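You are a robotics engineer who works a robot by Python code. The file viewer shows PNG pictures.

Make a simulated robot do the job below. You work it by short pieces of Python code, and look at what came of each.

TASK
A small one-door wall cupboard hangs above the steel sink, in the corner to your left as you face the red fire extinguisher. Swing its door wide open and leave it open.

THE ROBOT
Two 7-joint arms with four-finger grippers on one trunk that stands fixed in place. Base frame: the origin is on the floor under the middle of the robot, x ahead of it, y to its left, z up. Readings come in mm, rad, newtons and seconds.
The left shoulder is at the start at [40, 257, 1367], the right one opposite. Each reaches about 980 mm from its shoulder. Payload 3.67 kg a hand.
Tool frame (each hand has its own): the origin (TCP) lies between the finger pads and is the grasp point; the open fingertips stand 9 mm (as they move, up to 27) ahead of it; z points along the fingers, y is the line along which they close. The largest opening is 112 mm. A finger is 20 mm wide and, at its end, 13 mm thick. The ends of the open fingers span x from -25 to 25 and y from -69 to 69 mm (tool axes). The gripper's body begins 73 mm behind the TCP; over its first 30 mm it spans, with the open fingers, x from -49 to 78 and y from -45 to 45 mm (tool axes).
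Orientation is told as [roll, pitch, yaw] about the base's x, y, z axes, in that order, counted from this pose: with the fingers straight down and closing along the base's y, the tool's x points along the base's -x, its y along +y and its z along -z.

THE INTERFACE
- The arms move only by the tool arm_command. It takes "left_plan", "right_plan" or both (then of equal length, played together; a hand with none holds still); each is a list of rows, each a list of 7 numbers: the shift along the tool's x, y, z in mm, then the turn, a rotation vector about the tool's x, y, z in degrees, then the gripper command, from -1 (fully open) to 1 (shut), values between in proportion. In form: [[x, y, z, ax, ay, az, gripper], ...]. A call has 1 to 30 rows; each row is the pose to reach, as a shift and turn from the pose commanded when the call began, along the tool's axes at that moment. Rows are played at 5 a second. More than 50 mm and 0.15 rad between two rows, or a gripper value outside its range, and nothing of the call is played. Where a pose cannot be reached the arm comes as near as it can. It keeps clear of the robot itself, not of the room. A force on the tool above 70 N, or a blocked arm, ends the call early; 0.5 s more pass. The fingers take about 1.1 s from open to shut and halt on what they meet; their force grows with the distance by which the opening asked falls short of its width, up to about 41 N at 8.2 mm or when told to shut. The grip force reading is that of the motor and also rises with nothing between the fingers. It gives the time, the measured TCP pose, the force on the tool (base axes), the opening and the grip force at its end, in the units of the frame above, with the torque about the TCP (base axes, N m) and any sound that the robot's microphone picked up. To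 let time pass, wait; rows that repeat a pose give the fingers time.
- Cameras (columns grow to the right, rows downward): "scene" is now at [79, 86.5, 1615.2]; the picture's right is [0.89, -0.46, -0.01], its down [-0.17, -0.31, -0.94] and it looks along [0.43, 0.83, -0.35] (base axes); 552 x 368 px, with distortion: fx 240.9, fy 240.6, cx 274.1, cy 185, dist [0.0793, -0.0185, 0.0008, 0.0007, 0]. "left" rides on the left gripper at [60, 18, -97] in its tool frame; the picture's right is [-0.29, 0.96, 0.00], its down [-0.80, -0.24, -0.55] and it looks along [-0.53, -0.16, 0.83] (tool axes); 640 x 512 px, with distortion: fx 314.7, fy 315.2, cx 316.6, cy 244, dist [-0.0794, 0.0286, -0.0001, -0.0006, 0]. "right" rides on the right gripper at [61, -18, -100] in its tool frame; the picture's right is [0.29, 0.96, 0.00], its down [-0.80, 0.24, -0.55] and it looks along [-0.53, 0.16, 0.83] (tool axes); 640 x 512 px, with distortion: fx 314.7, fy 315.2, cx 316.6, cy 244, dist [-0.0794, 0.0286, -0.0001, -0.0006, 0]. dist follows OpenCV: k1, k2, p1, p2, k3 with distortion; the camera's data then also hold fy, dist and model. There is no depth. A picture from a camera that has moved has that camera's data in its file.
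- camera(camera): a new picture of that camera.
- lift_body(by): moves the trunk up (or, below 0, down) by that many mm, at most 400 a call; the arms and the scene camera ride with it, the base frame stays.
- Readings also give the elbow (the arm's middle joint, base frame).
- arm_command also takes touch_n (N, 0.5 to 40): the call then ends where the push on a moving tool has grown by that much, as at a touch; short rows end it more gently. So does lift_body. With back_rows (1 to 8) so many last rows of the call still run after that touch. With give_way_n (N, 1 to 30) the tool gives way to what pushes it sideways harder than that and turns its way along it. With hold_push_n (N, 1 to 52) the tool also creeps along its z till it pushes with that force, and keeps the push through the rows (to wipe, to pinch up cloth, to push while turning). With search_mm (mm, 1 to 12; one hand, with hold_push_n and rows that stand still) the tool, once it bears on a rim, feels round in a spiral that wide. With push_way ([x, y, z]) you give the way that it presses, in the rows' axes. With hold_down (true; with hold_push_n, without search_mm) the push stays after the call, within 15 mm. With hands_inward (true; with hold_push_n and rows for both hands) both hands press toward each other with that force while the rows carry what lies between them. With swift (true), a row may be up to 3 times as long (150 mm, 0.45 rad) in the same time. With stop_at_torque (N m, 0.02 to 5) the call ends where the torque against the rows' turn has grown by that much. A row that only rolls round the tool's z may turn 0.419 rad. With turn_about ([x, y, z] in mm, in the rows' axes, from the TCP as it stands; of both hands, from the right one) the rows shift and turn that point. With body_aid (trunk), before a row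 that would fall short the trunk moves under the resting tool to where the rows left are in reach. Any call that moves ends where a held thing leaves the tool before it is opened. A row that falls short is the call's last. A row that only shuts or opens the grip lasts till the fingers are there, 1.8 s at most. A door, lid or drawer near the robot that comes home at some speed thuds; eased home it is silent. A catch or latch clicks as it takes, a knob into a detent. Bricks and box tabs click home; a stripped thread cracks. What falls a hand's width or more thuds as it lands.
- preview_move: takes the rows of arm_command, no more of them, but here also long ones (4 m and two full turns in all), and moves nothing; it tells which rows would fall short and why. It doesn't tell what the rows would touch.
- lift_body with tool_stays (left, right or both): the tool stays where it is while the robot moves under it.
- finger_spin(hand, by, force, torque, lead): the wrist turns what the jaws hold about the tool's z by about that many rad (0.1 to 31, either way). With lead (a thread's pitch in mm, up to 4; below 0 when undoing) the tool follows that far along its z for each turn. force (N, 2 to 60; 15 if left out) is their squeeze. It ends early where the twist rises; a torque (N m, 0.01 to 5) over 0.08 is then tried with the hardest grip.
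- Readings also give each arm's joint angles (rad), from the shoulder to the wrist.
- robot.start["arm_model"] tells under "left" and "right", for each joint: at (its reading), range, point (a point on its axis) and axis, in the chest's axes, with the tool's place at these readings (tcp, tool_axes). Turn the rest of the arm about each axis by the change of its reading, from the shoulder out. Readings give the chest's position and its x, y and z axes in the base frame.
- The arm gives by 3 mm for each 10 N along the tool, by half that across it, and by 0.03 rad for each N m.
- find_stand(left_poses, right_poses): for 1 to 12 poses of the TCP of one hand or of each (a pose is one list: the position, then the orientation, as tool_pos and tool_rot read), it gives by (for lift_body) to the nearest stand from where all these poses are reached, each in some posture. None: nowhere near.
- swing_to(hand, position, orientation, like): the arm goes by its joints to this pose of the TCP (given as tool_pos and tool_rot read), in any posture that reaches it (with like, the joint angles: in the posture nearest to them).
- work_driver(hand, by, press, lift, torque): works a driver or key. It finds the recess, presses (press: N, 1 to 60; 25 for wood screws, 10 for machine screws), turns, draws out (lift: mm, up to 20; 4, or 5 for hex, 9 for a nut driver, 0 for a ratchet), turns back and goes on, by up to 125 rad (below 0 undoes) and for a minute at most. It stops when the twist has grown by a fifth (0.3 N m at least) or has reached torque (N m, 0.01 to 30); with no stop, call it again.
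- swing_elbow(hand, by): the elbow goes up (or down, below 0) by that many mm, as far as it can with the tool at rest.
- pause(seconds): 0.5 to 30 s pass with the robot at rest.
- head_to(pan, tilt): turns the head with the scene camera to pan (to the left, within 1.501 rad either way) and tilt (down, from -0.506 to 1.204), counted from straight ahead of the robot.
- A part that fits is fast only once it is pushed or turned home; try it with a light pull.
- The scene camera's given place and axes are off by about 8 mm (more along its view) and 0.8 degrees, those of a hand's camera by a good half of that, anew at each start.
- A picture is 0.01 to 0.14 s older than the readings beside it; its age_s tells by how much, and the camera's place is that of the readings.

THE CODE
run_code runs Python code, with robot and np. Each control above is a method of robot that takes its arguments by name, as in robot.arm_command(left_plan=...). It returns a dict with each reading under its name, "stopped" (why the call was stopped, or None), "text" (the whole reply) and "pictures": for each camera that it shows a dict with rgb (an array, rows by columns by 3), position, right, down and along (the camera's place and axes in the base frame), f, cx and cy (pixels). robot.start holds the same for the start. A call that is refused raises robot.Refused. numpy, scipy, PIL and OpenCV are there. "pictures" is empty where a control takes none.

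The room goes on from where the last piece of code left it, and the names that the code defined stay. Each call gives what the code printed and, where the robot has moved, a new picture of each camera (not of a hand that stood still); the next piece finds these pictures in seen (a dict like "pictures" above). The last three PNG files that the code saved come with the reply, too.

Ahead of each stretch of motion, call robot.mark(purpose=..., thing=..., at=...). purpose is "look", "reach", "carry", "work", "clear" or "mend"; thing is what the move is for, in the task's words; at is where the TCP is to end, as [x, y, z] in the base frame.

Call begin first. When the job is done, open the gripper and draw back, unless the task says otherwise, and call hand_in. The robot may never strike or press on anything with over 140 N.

Request:
begin()

```text
The code runs in /workdir/runs/start0.
t: 0.0
left_tool_pos: [48.4, 575.3, 1617.4]
left_tool_rot: [0.002, 0.002, 0.002]
left_contact_force: [0.1, 0.0, 0.0]
left_wrist_torque: [0.02, -0.02, 0.01]
left_gripper_width: 111.9
left_gripper_force: 0.1
left_joint angles: [2.485, 0.009, 0.836, 1.597, 0.522, 1.967, 0.932]
left_elbow: [238.6, 284.0, 1660.0]
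right_tool_pos: [351.6, 20.6, 1616.7]
right_tool_rot: [0.002, 0.0, -0.003]
right_contact_force: [-0.4, 0.4, -0.5]
right_wrist_torque: [0.03, 0.0, 0.0]
right_gripper_width: 112.2
right_gripper_force: 0.1
right_joint angles: [2.501, 0.251, -1.468, 1.351, -0.691, 2.007, -1.784]
right_elbow: [246.6, -314.9, 1648.7]
trunk travel left (down, up): [-487.0, 27.0]
chest position: [9.2, -3.9, 1367.6]
chest axes: [[1.0, -0.0002, -0.007], [0.0002, 1.0, 0.0028], [0.007, -0.0028, 1.0]]
head pan, tilt: [1.089, 0.36]
at 0 s; pictures: scene, right, left
```

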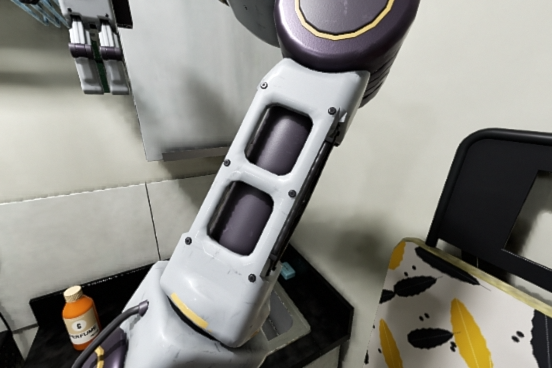

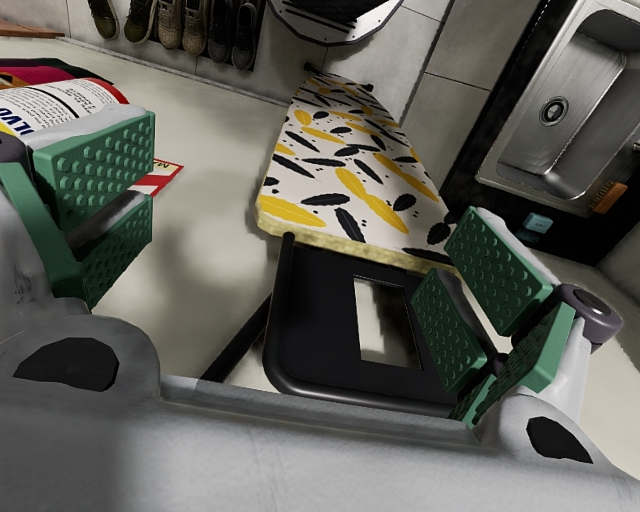

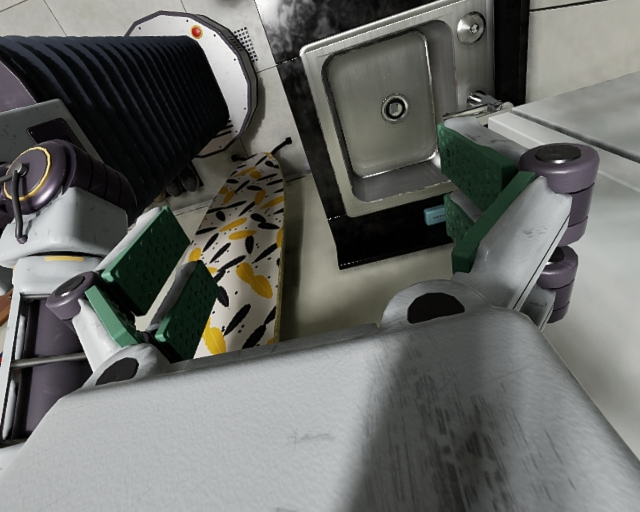

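```python
import cv2, json
from PIL import Image
s=robot.start
print(s.keys())
for k,v in s['pictures'].items():
    print(k,{a:(b if a!='rgb' else b.shape) for a,b in v.items()})
print(s['arm_model'])
def save(p,name,sc=2,crop=None):
    im=p['rgb'] if isinstance(p,dict) else p
    if crop: im=im[crop[1]:crop[3],crop[0]:crop[2]]
    Image.fromarray(cv2.resize(np.asarray(im,dtype=np.uint8),None,fx=sc,fy=sc,interpolation=cv2.INTER_CUBIC)).save(name)
save(s['pictures']['scene'],'a.png',2.5)
save(s['pictures']['left'],'b.png',2)
```

```text
dict_keys(['stopped', 'text', 't', 'left_tool_pos', 'left_tool_rot', 'left_contact_force', 'left_wrist_torque', 'left_gripper_width', 'left_gripper_force', 'left_joint angles', 'left_elbow', 'right_tool_pos', 'right_tool_rot', 'right_contact_force', 'right_wrist_torque', 'right_gripper_width', 'right_gripper_force', 'right_joint angles', 'right_elbow', 'trunk travel left (down, up)', 'chest position', 'chest axes', 'head pan, tilt', 'pictures', 'arm_model'])
scene {'position': array([  79. ,   86.5, 1615.2]), 'right': array([ 0.8862, -0.4633, -0.0075]), 'down': array([-0.1695, -0.3089, -0.9359]), 'along': array([ 0.4313,  0.8306, -0.3523]), 'f': 240.9, 'cx': 274.1, 'cy': 185.0, 'fy': 240.6, 'dist': array([ 0.0793, -0.0185,  0.0008,  0.0007,  0.    ]), 'model': 'radial', 'age_s': 0.124, 'rgb': (368, 552, 3)}
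right {'position': array([ 290.1,    1.9, 1717. ]), 'right': array([-0.287 ,  0.958 ,  0.0011]), 'down': array([0.797 , 0.2381, 0.555 ]), 'along': array([ 0.5315,  0.1601, -0.8318]), 'f': 314.7, 'cx': 316.6, 'cy': 244.0, 'fy': 315.2, 'dist': array([-0.0794,  0.0286, -0.0001, -0.0006,  0.    ]), 'model': 'radial', 'age_s': 0.109, 'rgb': (512, 640, 3)}
left {'position': array([ -11. ,  593. , 1714.5]), 'right': array([0.2871, 0.9579, 0.0011]), 'down': array([ 0.7989, -0.24  ,  0.5516]), 'along': array([ 0.5286, -0.1575, -0.8341]), 'f': 314.7, 'cx': 316.6, 'cy': 244.0, 'fy': 315.2, 'dist': array([-0.0794,  0.0286, -0.0001, -0.0006,  0.    ]), 'model': 'radial', 'age_s': 0.107, 'rgb': (512, 640, 3)}
{'left': {'at': [2.4857, 0.00908, 0.83601, 1.5975, 0.52185, 1.96734, 0.93235], 'range': [[-1.15192, 2.96706], [-0.40143, 2.56563], [-2.56563, 2.56563], [0.03491, 2.51327], [-2.86234, 2.86234], [-2.00713, 2.00713], [-3.00197, 3.00197]], 'point': [[30.4, 185.0, 0.0], [30.4, 260.4, -0.2], [94.2, 261.6, 83.8], [225.4, 288.4, 292.7], [173.7, 384.4, 366.9], [23.1, 586.1, 469.1], [23.8, 585.9, 414.1]], 'axis': [[0.0, -1.0, 0.0028], [-0.7967, 0.0017, 0.6044], [-0.6043, -0.0113, -0.7966], [-0.5875, -0.6691, 0.4552], [0.5541, -0.7425, -0.3763], [-0.8033, -0.5956, -0.0077], [-0.0125, 0.004, 0.9999]], 'slides': [False, False, False, False, False, False, False], 'tcp': [25.9, 585.2, 247.6], 'tool_axes': [[-0.9999, 0.0004, -0.0125], [0.0004, 1.0, -0.004], [0.0125, -0.004, -0.9999]]}, 'right': {'at': [2.50193, 0.25203, -1.46747, 1.35141, -0.69185, 2.00748, -1.78373], 'range': [[-1.15192, 2.96706], [-0.40143, 2.56563], [-2.56563, 2.56563], [0.03491, 2.51327], [-2.86234, 2.86234], [-2.00713, 2.00713], [-3.00197, 3.00197]], 'point': [[30.4, -177.2, 1.0], [30.4, -252.7, 1.2], [90.8, -278.7, 83.7],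 [233.7, -308.4, 284.3], [275.2, -209.5, 361.1], [326.0, 31.5, 475.8], [326.7, 31.3, 420.8]], 'axis': [[0.0, -1.0, 0.0028], [0.8064, -0.0017, -0.5913], [0.5727, -0.2472, 0.7816], [-0.8173, -0.0982, 0.5677], [0.1867, 0.8871, 0.4222], [-0.9771, 0.2121, -0.0137], [0.0132, -0.0037, -0.9999]], 'slides': [False, False, False, False, False, False, False], 'tcp': [328.9, 30.6, 254.4], 'tool_axes': [[-0.9999, 0.0008, -0.0132], [0.0008, 1.0, -0.0037], [0.0132, -0.0037, -0.9999]]}}
at 0 s; pictures: a.png, b.png
```

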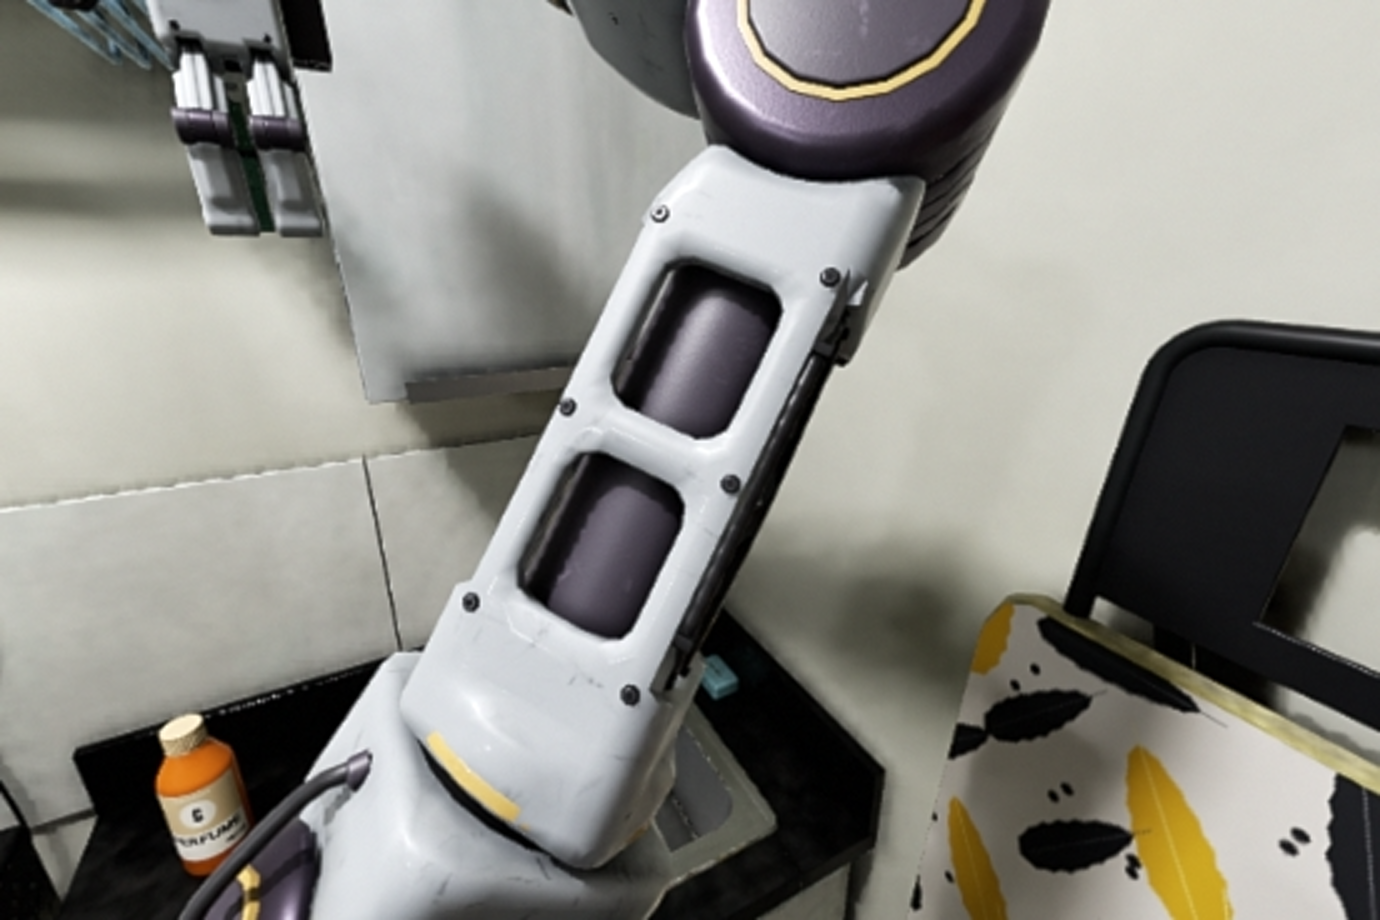

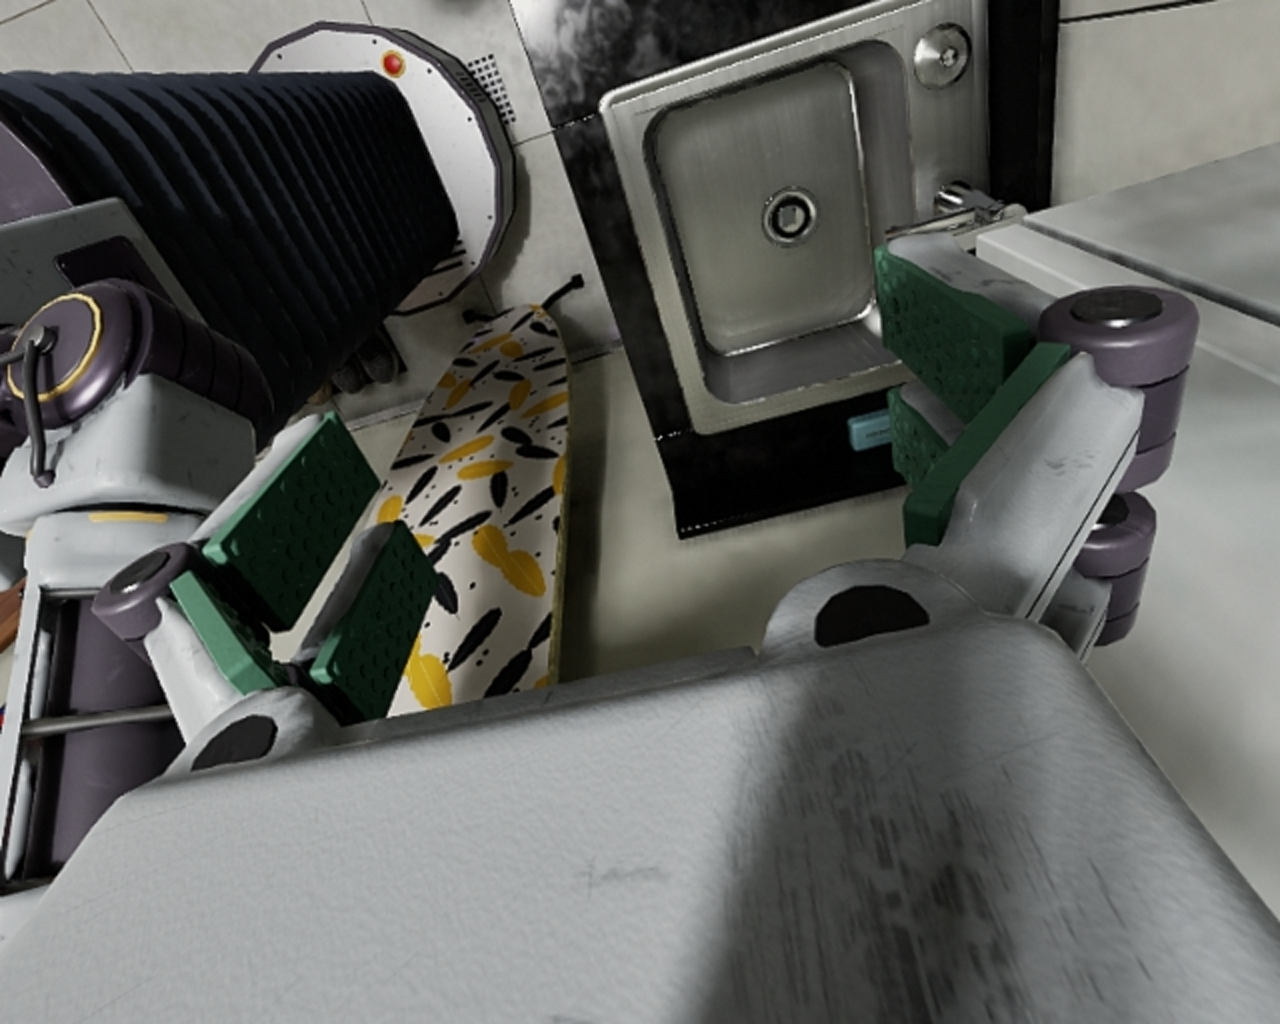

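```python
def ray(p,u,v):
    K=np.array([[p['f'],0,p['cx']],[0,p['fy'],p['cy']],[0,0,1.]])
    x,y=cv2.undistortPointsIter(np.array([[[u,v]]],float),K,np.array(p['dist'],float),None,None,(cv2.TERM_CRITERIA_COUNT|cv2.TERM_CRITERIA_EPS,50,1e-9))[0,0]
    d=x*np.array(p['right'])+y*np.array(p['down'])+np.array(p['along'])
    return np.array(p['position'],float),d/np.linalg.norm(d)
def tri(*rs):
    A=np.zeros((3,3));b=np.zeros(3)
    for o,d in rs:
        M=np.eye(3)-np.outer(d,d);A+=M;b+=M@o
    X=np.linalg.solve(A,b)
    return X.round(1),[round(float(np.linalg.norm(np.cross(X-o,d))),1) for o,d in rs]
def proj(p,X):
    X=np.atleast_2d(np.array(X,float))-p['position']
    C=np.stack([X@p['right'],X@p['down'],X@p['along']],1)
    K=np.array([[p['f'],0,p['cx']],[0,p['fy'],p['cy']],[0,0,1.]])
    return cv2.projectPoints(C,np.zeros(3),np.zeros(3),K,np.array(p['dist'],float))[0][:,0]
def onplane(p,u,v,ax,val):
    o,d=ray(p,u,v);return (o+d*(val-o[ax])/d[ax]).round(1)
S0=s['pictures']['scene'];L0=s['pictures']['left'];R0=s['pictures']['right']
print(tri(ray(S0,147,160.5),ray(L0,512,109)))
print(tri(ray(S0,163,160),ray(L0,489,116)))
print('counter corner',tri(ray(S0,353,308),ray(L0,339,269)))
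print('soap',tri(ray(S0,287,270),ray(L0,437,215),ray(R0,538,224)))
print('drain',tri(ray(L0,395,108),ray(R0,554,111)))
save(S0,'a.png',8,(120,120,260,190))
save(L0,'b.png',6,(440,60,640,220))
```

```text
(array([  72. ,  723.4, 1467.5]), [1.0, 1.0])
(array([  90.5,  711.2, 1462.3]), [16.3, 16.3])
counter corner (array([559.5, 492.6, 983.6]), [3.2, 3.2])
soap (array([535.8, 823.8, 878.2]), [15.7, 12.2, 16.4])
drain (array([236.7, 780.5, 680. ]), [7.7, 7.7])
at 0 s; pictures: a.png, b.png
```

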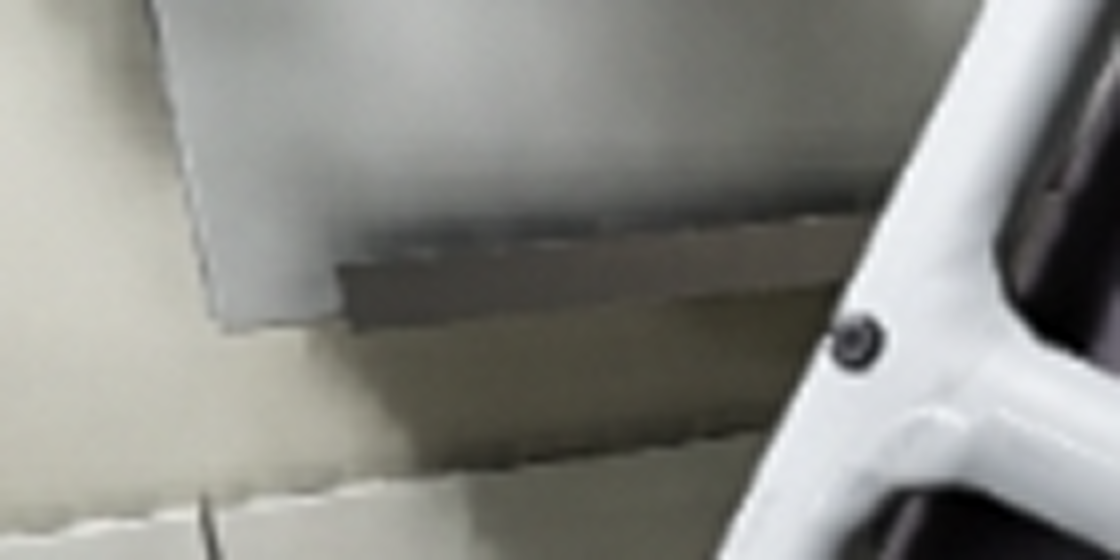

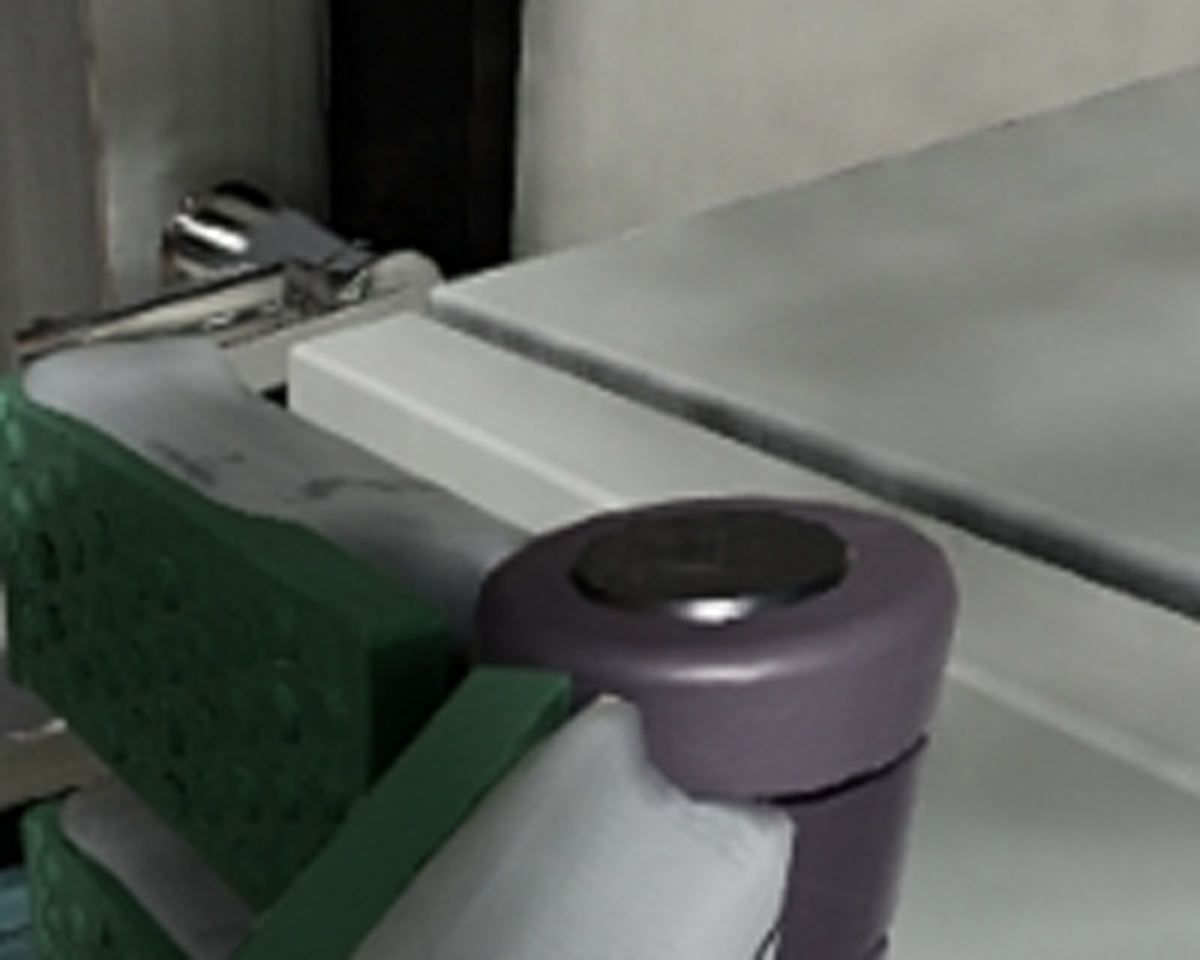

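```python
robot.mark(purpose="look",thing="wall cupboard door",at=[48,575,1617])
r=robot.head_to(pan=1.3,tilt=-0.15)
print(r['text'])
S1=robot.camera(camera='scene')['pictures']['scene']
print({a:(b if a!='rgb' else b.shape) for a,b in S1.items()})
save(S1,'a.png',2.5)
```

```text
t: 1.3
left_tool_pos: [48.9, 575.5, 1617.3]
left_tool_rot: [0.002, 0.002, 0.0]
left_contact_force: [-0.1, -0.2, 0.1]
left_wrist_torque: [0.01, -0.01, 0.0]
left_gripper_width: 111.9
left_gripper_force: 0.1
left_joint angles: [2.484, 0.009, 0.836, 1.599, 0.522, 1.967, 0.932]
left_elbow: [238.1, 283.5, 1658.5]
right_tool_pos: [351.1, 20.5, 1616.7]
right_tool_rot: [0.003, 0.002, -0.003]
right_contact_force: [-0.2, -0.7, 0.1]
right_wrist_torque: [-0.02, -0.01, -0.01]
right_gripper_width: 112.2
right_gripper_force: 0.1
right_joint angles: [2.501, 0.253, -1.466, 1.353, -0.691, 2.007, -1.782]
right_elbow: [246.6, -314.9, 1648.7]
trunk travel left (down, up): [-487.0, 27.0]
chest position: [9.2, -3.8, 1367.6]
chest axes: [[1.0, 0.0, -0.007], [0.0, 1.0, 0.0028], [0.007, -0.0028, 1.0]]
head pan, tilt: [1.302, -0.148]
{'position': array([  57.2,   87.5, 1666.9]), 'right': array([ 0.9639, -0.2663, -0.0075]), 'down': array([ 0.0325,  0.1455, -0.9888]), 'along': array([0.2644, 0.9529, 0.1489]), 'f': 240.9, 'cx': 274.1, 'cy': 185.0, 'fy': 240.6, 'dist': array([ 0.0793, -0.0185,  0.0008,  0.0007,  0.    ]), 'model': 'radial', 'age_s': 0.128, 'rgb': (368, 552, 3)}
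at 1 s; pictures: scene, a.png
```

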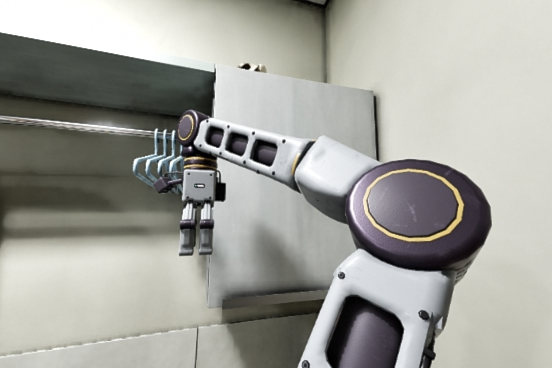

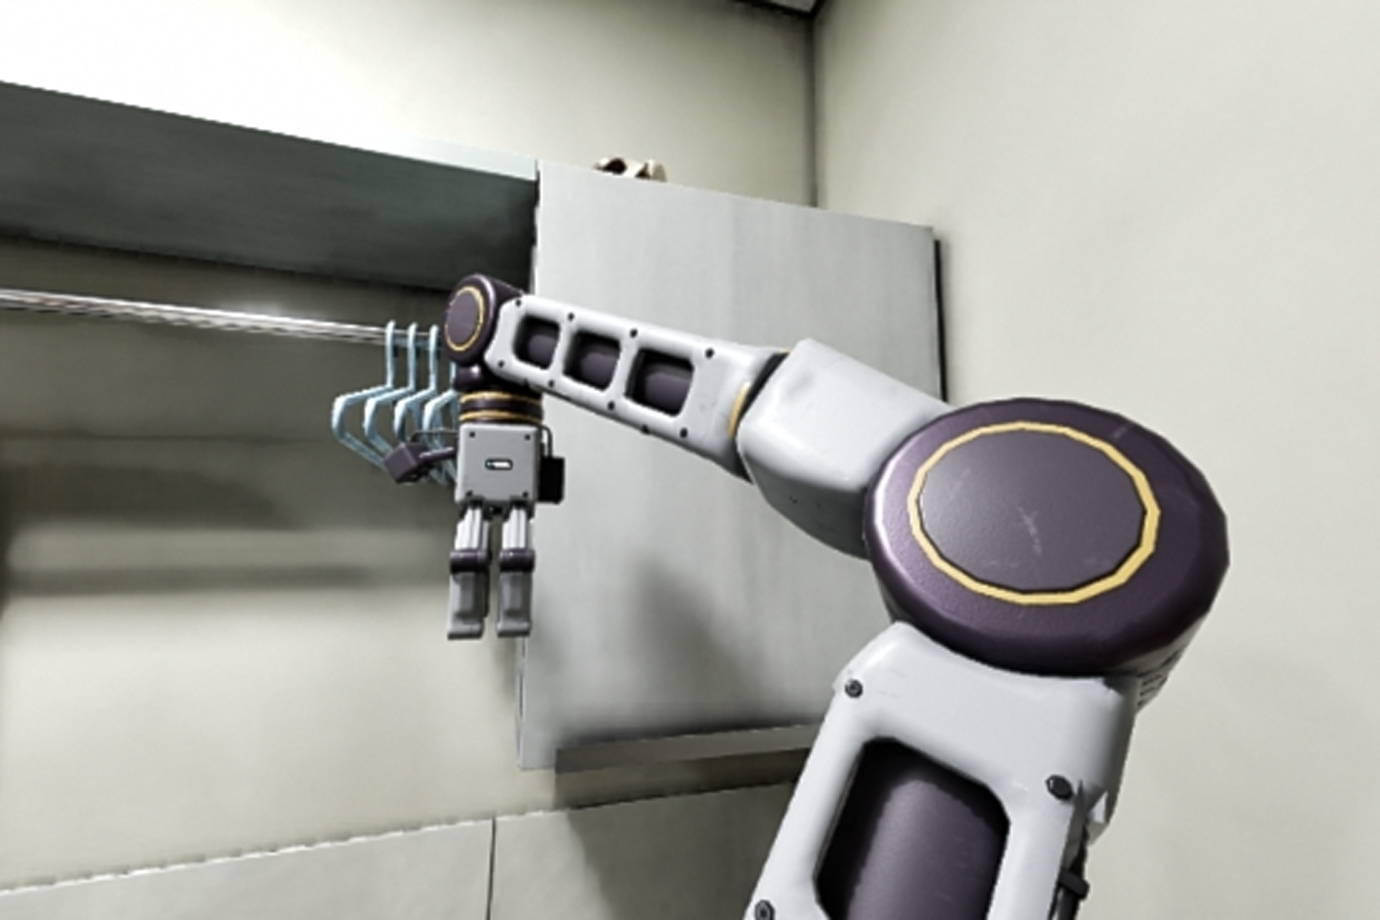

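```python
for nm,(u,v) in dict(TL=(539/2.5,160/2.5),TR=(932/2.5,227/2.5),BL=(523/2.5,768/2.5),Rmid=(941/2.5,395/2.5),hL_top=(556/2.5,749/2.5),hL_bot=(556/2.5,772/2.5),hR_top=(820/2.5,725/2.5),hR_bot=(810/2.5,747/2.5)).items():
    print(nm,onplane(S1,u-.3,v-.3,1,705),onplane(S1,u-.3,v-.3,1,680))
print(tri(ray(S0,147,160.5),ray(L0,488,118),ray(S1,209,307)))
print(tri(ray(S0,147,160.5),ray(S1,209,307)))
print('wall corner',onplane(S1,325,60,1,1030))
save(S1,'a.png',8,(195,270,345,330))
save(S1,'b.png',6,(195,50,400,170))
```

```text
TL [  68.8  705.  2084.7] [  68.3  680.  2067.7]
TR [ 554.5  705.  2077.7] [ 534.4  680.  2061. ]
BL [  71.5  705.  1476.2] [  70.9  680.  1483.9]
Rmid [ 553.1  705.  1858.8] [ 533.  680. 1851.]
hL_top [ 100.4  705.  1489.2] [  98.7  680.  1496.4]
hL_bot [ 101.1  705.  1469.6] [  99.4  680.  1477.6]
hR_top [ 372.6  705.  1489.4] [ 359.8  680.  1496.5]
hR_bot [ 359.9  705.  1469. ] [ 347.7  680.  1477. ]
(array([  71.8,  702.4, 1474.4]), [2.1, 1.3, 2.2])
(array([  72.8,  752.9, 1461.1]), [0.1, 0.1])
wall corner [ 568.6 1030.  2410.9]
at 1 s; pictures: a.png, b.png
```

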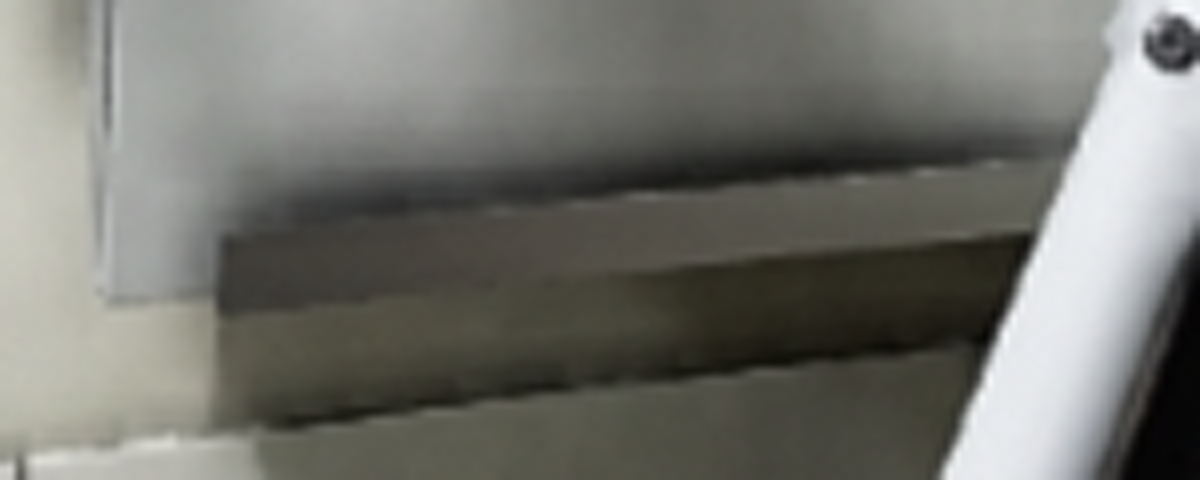

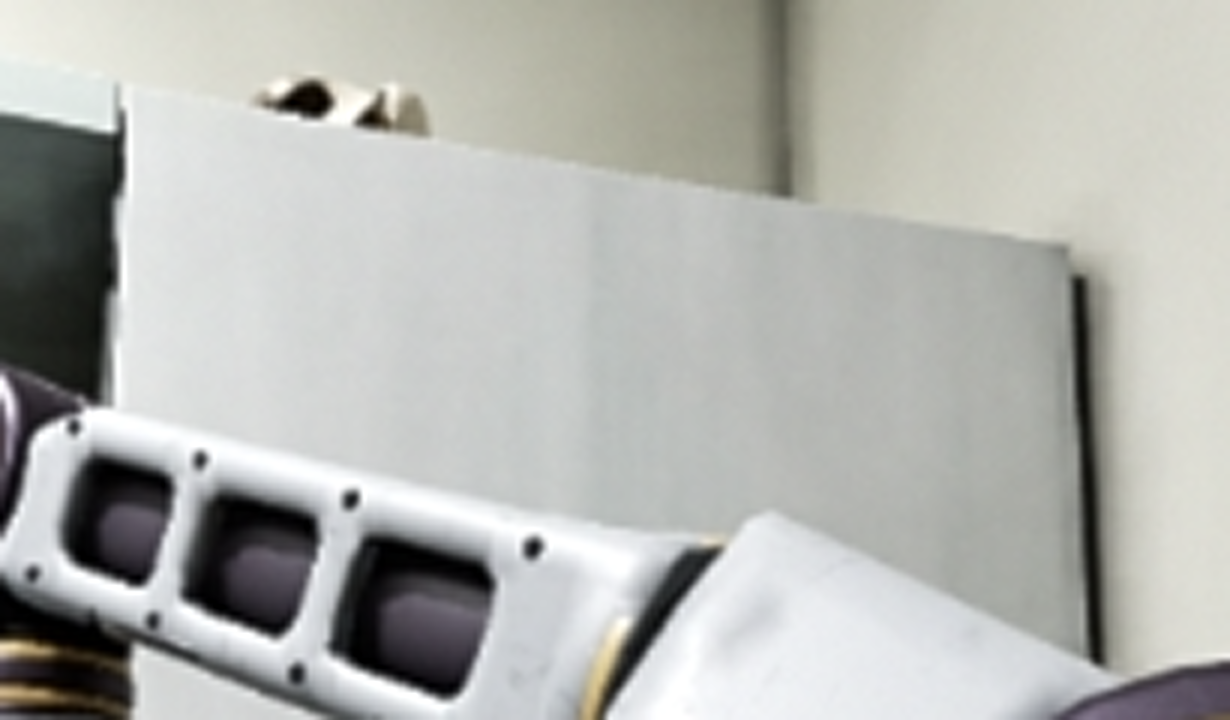

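```python
save(S0,'a.png',4,(350,100,552,368))
save(R0,'b.png',3,(200,130,520,440))
print('rest top-left corner', tri(ray(S0,472,134),ray(R0,470,420)))
for x in (480,520,560):
    print(x,onplane(S0,490,128,0,x),onplane(S0,550,133,0,x))
print('board corner',tri(ray(S0,405,239),ray(R0,462,272)))
print('hole top-left',tri(ray(S0,538,171),ray(R0,421,370)))
print('hole bot-left',tri(ray(S0,502,249),ray(R0,404,288)))
```

```text
rest top-left corner (array([ 622.3,  322.1, 1526.5]), [15.3, 15.3])
480 [ 480.   252.1 1567. ] [ 480.   199.2 1566.9]
520 [ 520.   268.6 1562.2] [ 520.   210.4 1562.1]
560 [ 560.   285.1 1557.4] [ 560.   221.7 1557.3]
board corner (array([ 538.1,  349.5, 1309.7]), [14.0, 14.0])
hole top-left (array([ 564.5,  216.1, 1501.4]), [4.9, 4.9])
hole bot-left (array([ 546.1,  216. , 1377.6]), [5.1, 5.1])
at 1 s; pictures: a.png, b.png
```

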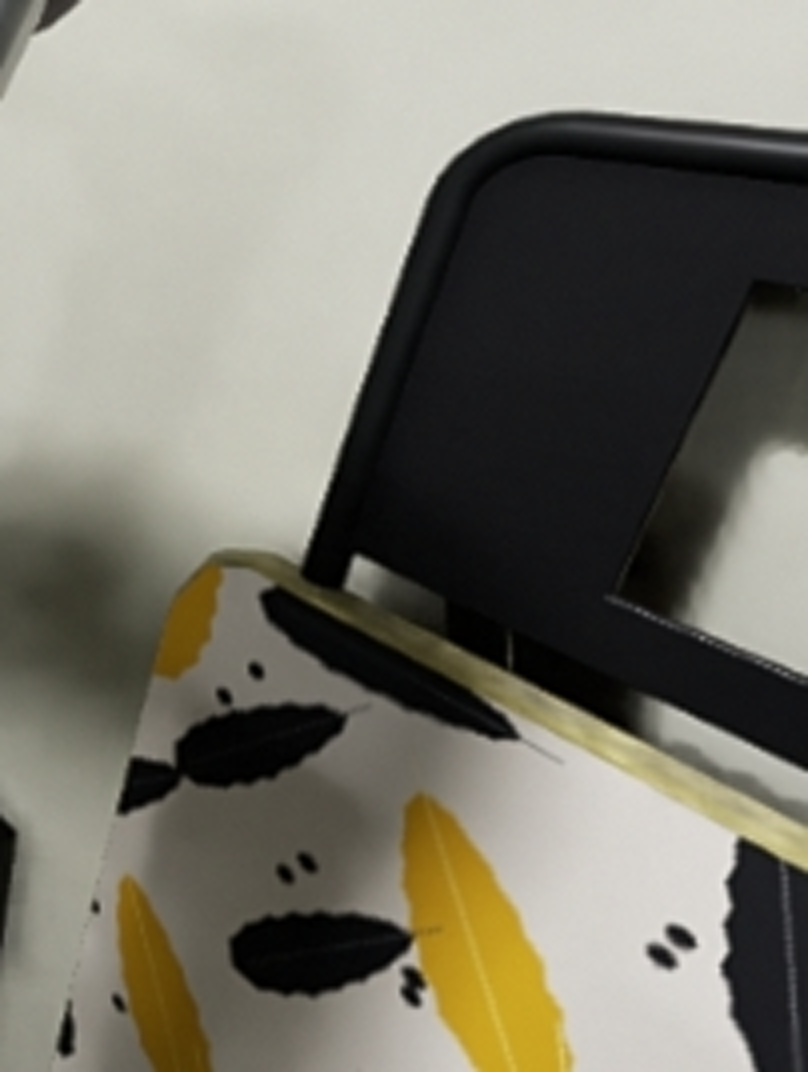

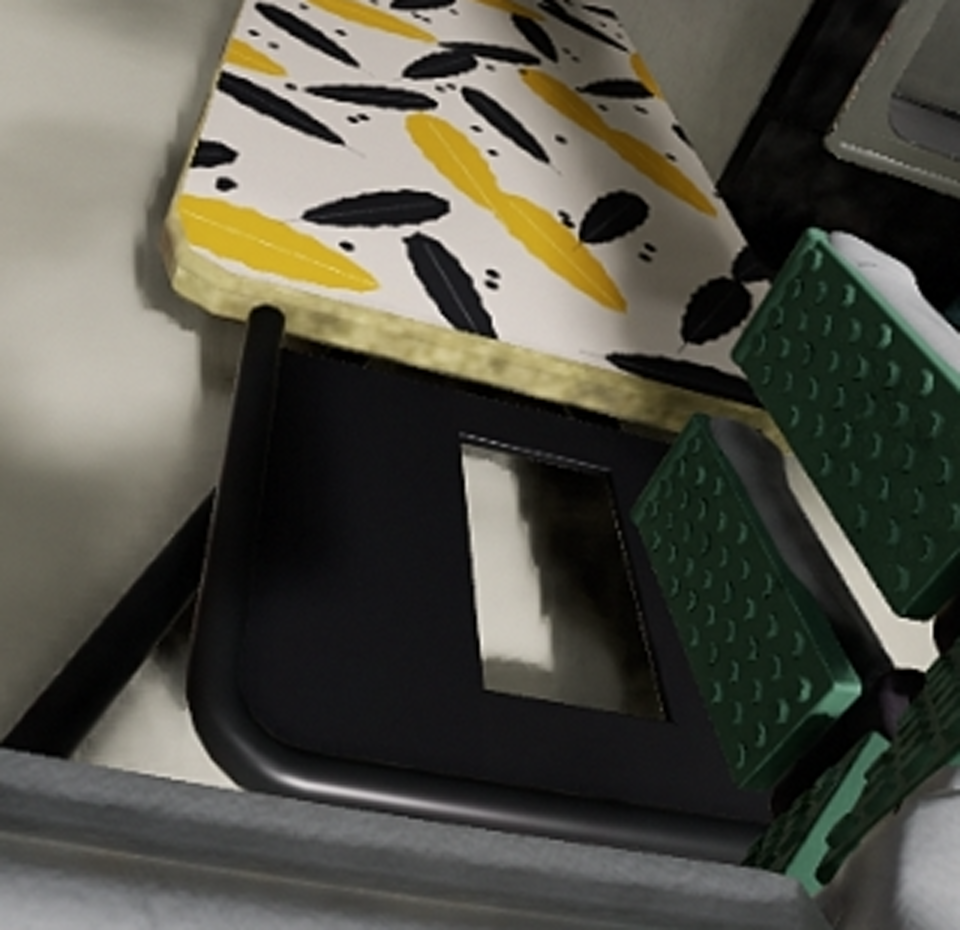

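```python
from scipy.spatial.transform import Rotation as Rot
from scipy.optimize import least_squares
M=s['arm_model']['left']
lo=np.array(M['range'])[:,0];hi=np.array(M['range'])[:,1]
CA=np.array(s['chest axes']).T
def fk(q,cz=1367.6):
    R=np.eye(3);t=np.zeros(3);pts=[]
    for i in range(7):
        p=np.array(M['point'][i]);a=np.array(M['axis'][i]);a=a/np.linalg.norm(a)
        pts.append(R@p+t)
        Ri=Rot.from_rotvec(a*(q[i]-M['at'][i])).as_matrix()
        t=t+R@(p-Ri@p);R=R@Ri
    c=np.array([9.2,-3.9,cz])
    return c+CA@(R@np.array(M['tcp'])+t),CA@R@np.array(M['tool_axes']).T,[c+CA@p for p in pts]
B0=np.diag([-1.,1,-1])
def Rrpy(rpy): return Rot.from_euler('xyz',rpy).as_matrix()@B0
def rpyR(R): return Rot.from_matrix(R@B0).as_euler('xyz')
def ik(P,R,q0,cz,w=0.5):
    def f(q):
        p,r,_=fk(q,cz)
        return np.r_[p-P,300*Rot.from_matrix(r@R.T).as_rotvec(),w*(q-q0)]
    o=least_squares(f,np.clip(q0,lo+.021,hi-.021),bounds=(lo+.02,hi-.02),max_nfev=60)
    return o.x,np.linalg.norm(o.fun[:6])
q0=np.array(r['left_joint angles'])
print(fk(q0)[0],fk(q0)[2][3])
np.set_printoptions(precision=2,suppress=True,linewidth=160)
def doorpose(H,sg,xg,th):
    Rz=Rot.from_euler('z',sg*th,degrees=True).as_matrix()
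    H=np.array([H[0],H[1],1487.])
    return H+Rz@(np.array([xg,675,1487.])-H),Rz@Rrpy([np.pi/2,0,0])
for h in (200,330,450):
    cz=1367.6-h
    q,e=ik(np.array([200,600,1487.]),Rrpy([np.pi/2,0,0]),q0,cz);print('h',h,'pre',q,round(e,1),fk(q,cz)[2][3])
    for H,sg,ths in (((72,715),-1,range(0,91,15)),((554,715),1,range(0,46,15))):
        qq=q.copy()
        for th in ths:
            qq,e=ik(*doorpose(H,sg,200,th),qq,cz);print('  ',sg,th,qq,round(e,1),fk(qq,cz)[2][3])
for H,sg,ths in (((72,715),-1,range(0,91,15)),((554,715),1,range(0,46,15))):
    ps=[doorpose(H,sg,200,th) for th in ths]
    print(robot.find_stand(left_poses=[list(map(float,np.r_[p,rpyR(R)])) for p,R in ps])['text'])
```

```text
[  37.20499684  580.48817425 1616.22293118] [ 237.20318921  283.60694094 1659.19617915]
h 200 pre [ 1.6  -0.34  0.5   2.27  1.62  0.98  0.92] 0.0 [ 375.65  154.69 1204.65]
   -1 0 [ 1.67 -0.2   0.65  2.18  1.8   0.93  0.85] 0.0 [ 383.8   207.51 1229.36]
   -1 15 [ 1.82 -0.26  0.63  2.28  1.96  1.15  0.53] 0.0 [ 367.06  184.35 1278.41]
   -1 30 [ 2.04 -0.28  0.63  2.32  1.99  1.42  0.29] 0.0 [ 334.51  177.87 1345.35]
   -1 45 [ 2.29 -0.24  0.66  2.29  1.93  1.7   0.11] 0.0 [ 283.6   191.04 1414.52]
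   -1 60 [ 2.53 -0.16  0.7   2.18  1.83  1.96 -0.04] 0.0 [ 220.14  220.68 1469.16]
   -1 75 [ 2.9  -0.2   0.88  2.02  1.57  1.99 -0.16] 0.0 [ 103.19  211.92 1512.27]
   -1 90 [ 2.95 -0.2   0.95  1.98  1.52  1.99 -0.17] 73.0 [  88.7   213.86 1514.88]
   1 0 [ 1.67 -0.2   0.65  2.18  1.8   0.93  0.85] 0.0 [ 383.8   207.51 1229.36]
   1 15 [ 1.39 -0.16  0.38  2.15  1.37  1.08  1.3 ] 0.0 [ 388.2   210.68 1135.9 ]
   1 30 [ 1.27 -0.09  0.18  1.98  1.03  1.35  1.59] 0.0 [ 383.98  231.24 1094.34]
   1 45 [ 1.29 -0.03  0.08  1.68  0.78  1.64  1.75] 0.0 [ 386.11  248.12 1100.79]
h 330 pre [ 1.9  -0.26  0.48  1.9   1.45  1.04  1.01] 0.0 [ 356.07  181.07 1175.02]
   -1 0 [ 1.96 -0.14  0.59  1.81  1.57  0.97  0.99] 0.0 [ 354.19  226.   1195.22]
   -1 15 [ 2.1  -0.25  0.61  1.91  1.72  1.11  0.7 ] 0.0 [ 324.79  188.14 1234.47]
   -1 30 [ 2.28 -0.3   0.65  1.94  1.78  1.32  0.48] 0.0 [ 281.71  169.63 1279.72]
   -1 45 [ 2.49 -0.3   0.7   1.91  1.79  1.56  0.34] 0.0 [ 227.37  171.49 1324.52]
   -1 60 [ 2.7  -0.25  0.76  1.81  1.76  1.79  0.25] 0.0 [ 165.81  192.04 1361.24]
   -1 75 [ 2.92 -0.17  0.86  1.66  1.71  1.99  0.19] 0.0 [  96.09  222.24 1384.68]
   -1 90 [ 2.95 -0.17  0.93  1.68  1.74  1.99  0.18] 76.3 [  88.39  222.96 1385.92]
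   1 0 [ 1.96 -0.14  0.59  1.81  1.57  0.97  0.99] 0.0 [ 354.19  226.   1195.22]
   1 15 [ 1.74 -0.12  0.36  1.79  1.26  1.12  1.32] 0.0 [ 380.04  226.86 1126.6 ]
   1 30 [ 1.64 -0.06  0.18  1.62  0.99  1.36  1.57] 0.0 [ 388.11  241.79 1092.41]
   1 45 [ 1.66 -0.01  0.06  1.31  0.78  1.65  1.74] 0.0 [ 387.16  256.6  1099.92]
h 450 pre [ 2.16 -0.13  0.44  1.46  1.37  1.16  1.17] 0.0 [ 315.25  223.11 1135.94]
   -1 0 [ 2.21 -0.02  0.51  1.37  1.44  1.07  1.18] 0.0 [ 306.29  266.02 1149.04]
   -1 15 [ 2.32 -0.14  0.58  1.47  1.59  1.16  0.92] 0.0 [ 277.89  224.93 1176.48]
   -1 30 [ 2.48 -0.21  0.65  1.5   1.68  1.32  0.72] 0.0 [ 234.45  202.72 1207.34]
   -1 45 [ 2.66 -0.22  0.72  1.47  1.74  1.52  0.6 ] 0.0 [ 180.47  201.03 1236.82]
   -1 60 [ 2.85 -0.17  0.8   1.37  1.77  1.73  0.53] 0.0 [ 119.99  219.13 1259.61]
   -1 75 [ 2.95 -0.02  0.76  1.23  1.96  1.99  0.55] 5.7 [  84.61  272.42 1267.67]
   -1 90 [ 2.95 -0.02  0.82  1.29  2.05  1.99  0.53] 79.6 [  86.    274.54 1267.39]
   1 0 [ 2.21 -0.02  0.51  1.37  1.44  1.07  1.18] 0.0 [ 306.29  266.02 1149.04]
   1 15 [ 2.05 -0.03  0.31  1.35  1.2   1.22  1.42] 0.0 [ 337.74  257.22 1107.  ]
   1 30 [1.99 0.   0.14 1.16 0.99 1.46 1.63] 0.0 [ 347.52  261.01 1090.56]
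   1 45 [2.09 0.03 0.02 0.73 0.82 1.78 1.83] 0.0 [ 329.31  265.96 1119.44]
by: -200.0
by: -100.0
at 1 s; pictures: scene
```

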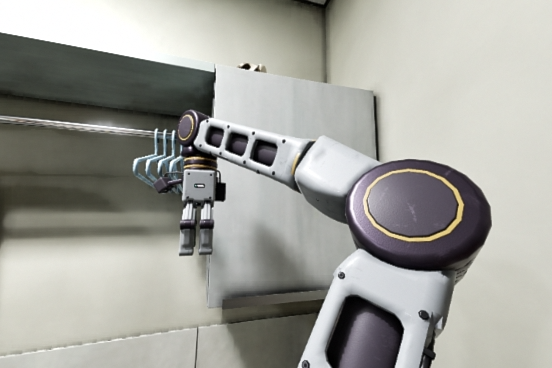

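```python
rng=np.random.default_rng(0)
for h in (250,380):
    cz=1367.6-h
    for th in (0,45,90):
        sols=[]
        for k in range(40):
            q,e=ik(*doorpose((72,715),-1,200,th),rng.uniform(lo,hi),cz,w=0.1)
            if e<1: sols.append(q)
        sols.sort(key=lambda q:fk(q,cz)[2][3][0])
        print('h',h,'th',th,len(sols))
        last=None
        for q in sols:
            E=fk(q,cz)[2][3]
            if last is None or np.linalg.norm(E-last)>60:
                print('    ',q,E);last=E
```

```text
h 250 th 0 25
     [ 0.9   2.55 -0.26  2.05  0.93 -1.64 -0.36] [-164.63  460.84 1320.67]
     [ 1.03  2.09 -0.13  2.05 -2.59  1.92  2.47] [ -89.87  563.98 1233.13]
     [ 1.25  1.22  0.09  2.05 -0.38 -1.99 -1.5 ] [ 161.78  587.61 1111.24]
     [ 1.31  0.97  0.15  2.05 -0.63 -1.88 -1.71] [ 236.48  548.93 1099.44]
     [1.39 0.72 0.22 2.05 2.3  1.72 1.25] [ 301.55  492.58 1101.23]
     [ 1.97 -0.38  0.81  2.05 -1.61 -0.69 -2.27] [ 339.39  147.32 1269.07]
     [1.55 0.27 0.38 2.05 1.99 1.37 1.03] [ 376.38  360.23 1139.36]
     [ 1.74 -0.11  0.58  2.05  1.75  1.01  0.91] [ 381.33  235.1  1204.  ]
     [1.58 0.19 0.42 2.05 1.94 1.3  1.  ] [ 382.04  336.32 1149.67]
     [ 1.73 -0.1   0.57  2.05 -1.38 -1.02 -2.23] [ 382.05  238.49 1201.89]
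h 250 th 45 31
     [ 1.55  2.55 -0.3   2.15  1.56 -1.21 -1.  ] [-245.18  461.75 1154.53]
     [ 1.62  2.35 -0.26  2.15 -1.7   1.39  2.12] [-203.42  511.76 1136.72]
     [ 1.75  2.04 -0.23  2.15 -1.89  1.67  2.06] [-116.54  573.03 1120.94]
     [ 1.94  1.81 -0.31  2.15 -2.06  1.87  1.97] [ -38.47  600.72 1120.34]
     [ 2.46 -0.38  0.75  2.15 -1.35 -1.52 -2.98] [ 233.27  146.01 1391.61]
     [ 2.31 -0.2   0.61  2.15  1.93  1.72  0.22] [ 279.71  203.01 1371.13]
     [ 2.19 -0.02  0.51  2.15  2.08  1.89  0.3 ] [ 308.99  263.65 1345.98]
h 250 th 90 12
     [ 1.7   2.55 -0.41  1.7  -0.61  1.36  1.3 ] [-245.3   464.65 1109.41]
     [ 1.84  2.27 -0.28  1.7   2.25 -1.54 -1.65] [-181.15  530.51 1090.28]
     [ 1.98  1.9  -0.11  1.7   1.92 -1.83 -1.48] [ -74.61  590.14 1103.03]
h 380 th 0 28
     [ 0.66  2.51  0.04  1.64 -2.2   1.64  2.52] [-109.4   463.   1232.32]
     [ 0.59  2.22  0.33  1.64  0.64 -1.83 -0.81] [ -57.54  529.52 1189.43]
     [ 0.41  2.04  0.65  1.64  0.4  -1.92 -0.97] [  -7.42  560.43 1161.13]
     [-0.02  1.91  1.22  1.64  0.13 -1.96 -1.17] [  54.01  577.15 1134.8 ]
     [-0.95  2.    2.38  1.64 -0.33 -1.93 -1.5 ] [ 163.17  566.08 1104.1 ]
     [ 1.97  0.98 -0.42  1.64  2.58  1.86  1.48] [ 218.13  541.1  1096.29]
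     [ 2.34 -0.38  0.96  1.64  1.03  0.67  1.2 ] [ 269.07  150.18 1234.23]
     [ 1.87  0.71 -0.11  1.64  2.28  1.7   1.29] [ 286.73  483.85 1096.85]
     [ 1.86  0.49  0.08  1.64 -1.08 -1.53 -1.97] [ 326.82  422.98 1108.01]
     [ 1.91  0.26  0.26  1.64 -1.29 -1.34 -2.04] [ 348.58  353.62 1128.39]
     [1.97 0.07 0.41 1.64 1.68 1.17 1.06] [ 350.15  292.9  1151.84]
h 380 th 45 22
     [ 1.16  2.55 -0.02  1.74 -1.48  1.25  2.05] [-213.14  454.31 1134.75]
     [ 1.09  2.2   0.29  1.74 -1.78  1.56  2.03] [-135.82  535.32 1114.65]
     [ 0.79  1.95  0.76  1.74  1.1  -1.79 -1.2 ] [ -51.79  574.54 1110.74]
     [ 0.24  1.86  1.43  1.74 -2.24  1.95  1.84] [  13.04  584.71 1115.05]
     [ 2.43 -0.1   0.53  1.74  1.95  1.72  0.49] [ 247.98  236.14 1272.15]
     [2.32 0.13 0.34 1.74 2.2  1.92 0.61] [ 272.56  312.53 1247.18]
h 380 th 90 17
     [ 1.25  2.54 -0.15  1.28  2.63 -1.42 -1.86] [-223.14  458.84 1108.73]
     [ 1.26  2.34  0.09  1.28 -0.79  1.52  1.43] [-185.36  506.79 1094.3 ]
     [ 1.12  2.09  0.53  1.28 -1.13  1.72  1.56] [-116.85  554.52 1094.16]
     [ 0.8   1.95  1.06  1.28  1.77 -1.88 -1.52] [ -61.2   572.9  1107.55]
at 1 s; pictures: none, as the robot has not moved
```

```python
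def Rz(d): return Rot.from_euler('z',d,degrees=True).as_matrix()
def Rx(d): return Rot.from_euler('x',d,degrees=True).as_matrix()
def Ry(d): return Rot.from_euler('y',d,degrees=True).as_matrix()
for h in (150,250,330):
    cz=1367.6-h
    q,e=ik(np.array([200,600,1487.]),Rrpy([np.pi/2,0,0]),q0,cz);print('h',h,'pre',q,round(e,1),fk(q,cz)[2][3])
    for th in (0,20,38):
        q,e=ik(*doorpose((554,715),1,200,th),q,cz)
    print('   ',q,round(e,1),fk(q,cz)[2][3],fk(q,cz)[2][5])
    for th,yaw,roll in ((38,30,135),(38,30,180),(60,55,200),(82,80,215)):
        P=np.array([554,715,1490.])+Rz(th)@np.array([-350,25,0])
        q,e=ik(P,Rz(yaw)@Rx(roll)@B0,q,cz);print('   ',th,q,round(e,1),fk(q,cz)[2][3],fk(q,cz)[2][5])
print('counter',onplane(S0,345,340,2,890),onplane(L0,329,219,2,890),onplane(L0,260,10,2,890))
```

```text
h 150 pre [ 1.44 -0.32  0.5   2.4   1.71  1.    0.91] 0.0 [ 378.67  159.27 1202.95]
    [ 1.13 -0.08  0.13  1.94  0.88  1.51  1.73] 0.0 [ 370.06  232.39 1096.01] [ 436.02  290.95 1487.03]
    38 [0.56 0.21 0.34 2.37 1.27 0.82 1.81] 0.0 [247.92 341.33 945.81] [ 341.1   383.52 1333.38]
    38 [-0.15  0.64  0.88  2.36  1.02  0.61  2.64] 0.0 [ 20.32 486.65 950.95] [ 262.8   519.16 1268.47]
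    60 [-0.06  0.72  0.7   2.39  0.8   0.32  2.24] 0.0 [ 49.58 504.9  967.3 ] [ 295.29  467.79 1281.82]
    82 [ 0.38  0.52  0.3   2.34  0.34 -0.22  1.98] 0.0 [181.   438.27 950.35] [ 355.42  393.91 1308.52]
h 250 pre [ 1.72 -0.32  0.49  2.14  1.54  1.    0.94] 0.0 [ 370.52  161.61 1196.23]
    [ 1.4  -0.03  0.1   1.71  0.89  1.5   1.66] 0.0 [ 391.53  248.29 1090.95] [ 436.02  290.95 1487.03]
    38 [0.91 0.25 0.27 2.23 1.41 0.72 1.56] 0.0 [325.57 351.76 934.09] [ 341.1   383.53 1333.37]
    38 [0.23 0.78 0.79 2.28 1.25 0.34 2.4 ] 0.0 [115.28 520.2  895.76] [ 262.79  519.16 1268.48]
    60 [0.37 0.8  0.57 2.3  0.98 0.04 2.09] 0.0 [149.61 521.5  912.27] [ 295.29  467.8  1281.82]
    82 [ 0.74  0.57  0.21  2.22  0.4  -0.43  1.95] 0.0 [260.5  451.37 923.34] [ 355.42  393.91 1308.52]
h 330 pre [ 1.9  -0.26  0.48  1.9   1.45  1.04  1.01] 0.0 [ 356.07  181.07 1175.02]
    [ 1.63 -0.02  0.1   1.48  0.88  1.52  1.66] 0.0 [ 388.65  252.93 1090.81] [ 436.02  290.95 1487.03]
    38 [1.16 0.29 0.19 2.07 1.5  0.71 1.43] 0.0 [359.18 364.15 933.4 ] [ 341.11  383.53 1333.37]
    38 [0.7  0.76 0.59 2.16 1.53 0.08 2.01] 0.0 [216.19 512.2  870.41] [ 262.78  519.16 1268.48]
    60 [ 0.82  0.73  0.39  2.16  1.09 -0.23  1.9 ] 0.0 [245.7  499.1  885.29] [ 295.29  467.8  1281.82]
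    82 [ 1.04  0.53  0.13  2.08  0.48 -0.57  1.84] 0.0 [315.45 437.32 912.04] [ 355.42  393.91 1308.52]
counter [526.1 478.7 890. ] [436.6 498.4 890. ] [-103.7  494.2  890. ]
at 1 s; pictures: none, as the robot has not moved
```

```python
def s0(u,v): return ray(S0,350+u/4-.4,100+v/4-.4)
def r0(u,v): return ray(R0,200+u/3-.3,130+v/3-.3)
print('yellow tip',tri(s0(420,793),r0(625,311)))
print('dots',tri(s0(400,867),r0(648,257)))
print('dots2',tri(s0(408,985),r0(567,222)))
for x in (400,450,500): print('ext',onplane(R0,120,92,0,x),onplane(R0,0,92,0,x))
for z in (0,200): print('board foot',onplane(L0,268,153,2,z),onplane(R0,335,75,2,z))
print(tri(ray(L0,262,153),ray(R0,335,75)))
pv=robot.preview_move(left_plan=[[0,-30,0,0,0,0,-1]]);print(pv)
```

```text
yellow tip (array([ 513.4,  238.4, 1270. ]), [8.2, 8.2])
dots (array([ 480.2,  231.9, 1261.1]), [1.2, 1.2])
dots2 (array([ 509.5,  221.4, 1176.8]), [9.3, 9.3])
ext [ 400.  -199.4 1332.9] [ 400.  -248.1 1432.1]
ext [ 450.  -290.9 1158.1] [ 450.  -361.8 1302.4]
ext [ 500.  -382.5  983.4] [ 500.  -475.6 1172.8]
board foot [422.3 185.    0. ] [407.5 133.5   0. ]
board foot [371.7 232.6 200. ] [393.8 118.2 200. ]
(array([416.3, 139.9, -40.2]), [6.9, 6.9])
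{'stopped': None, 'text': 'every row is in reach', 'every row is in reach': '', 'pictures': {}}
at 1 s; pictures: scene
```

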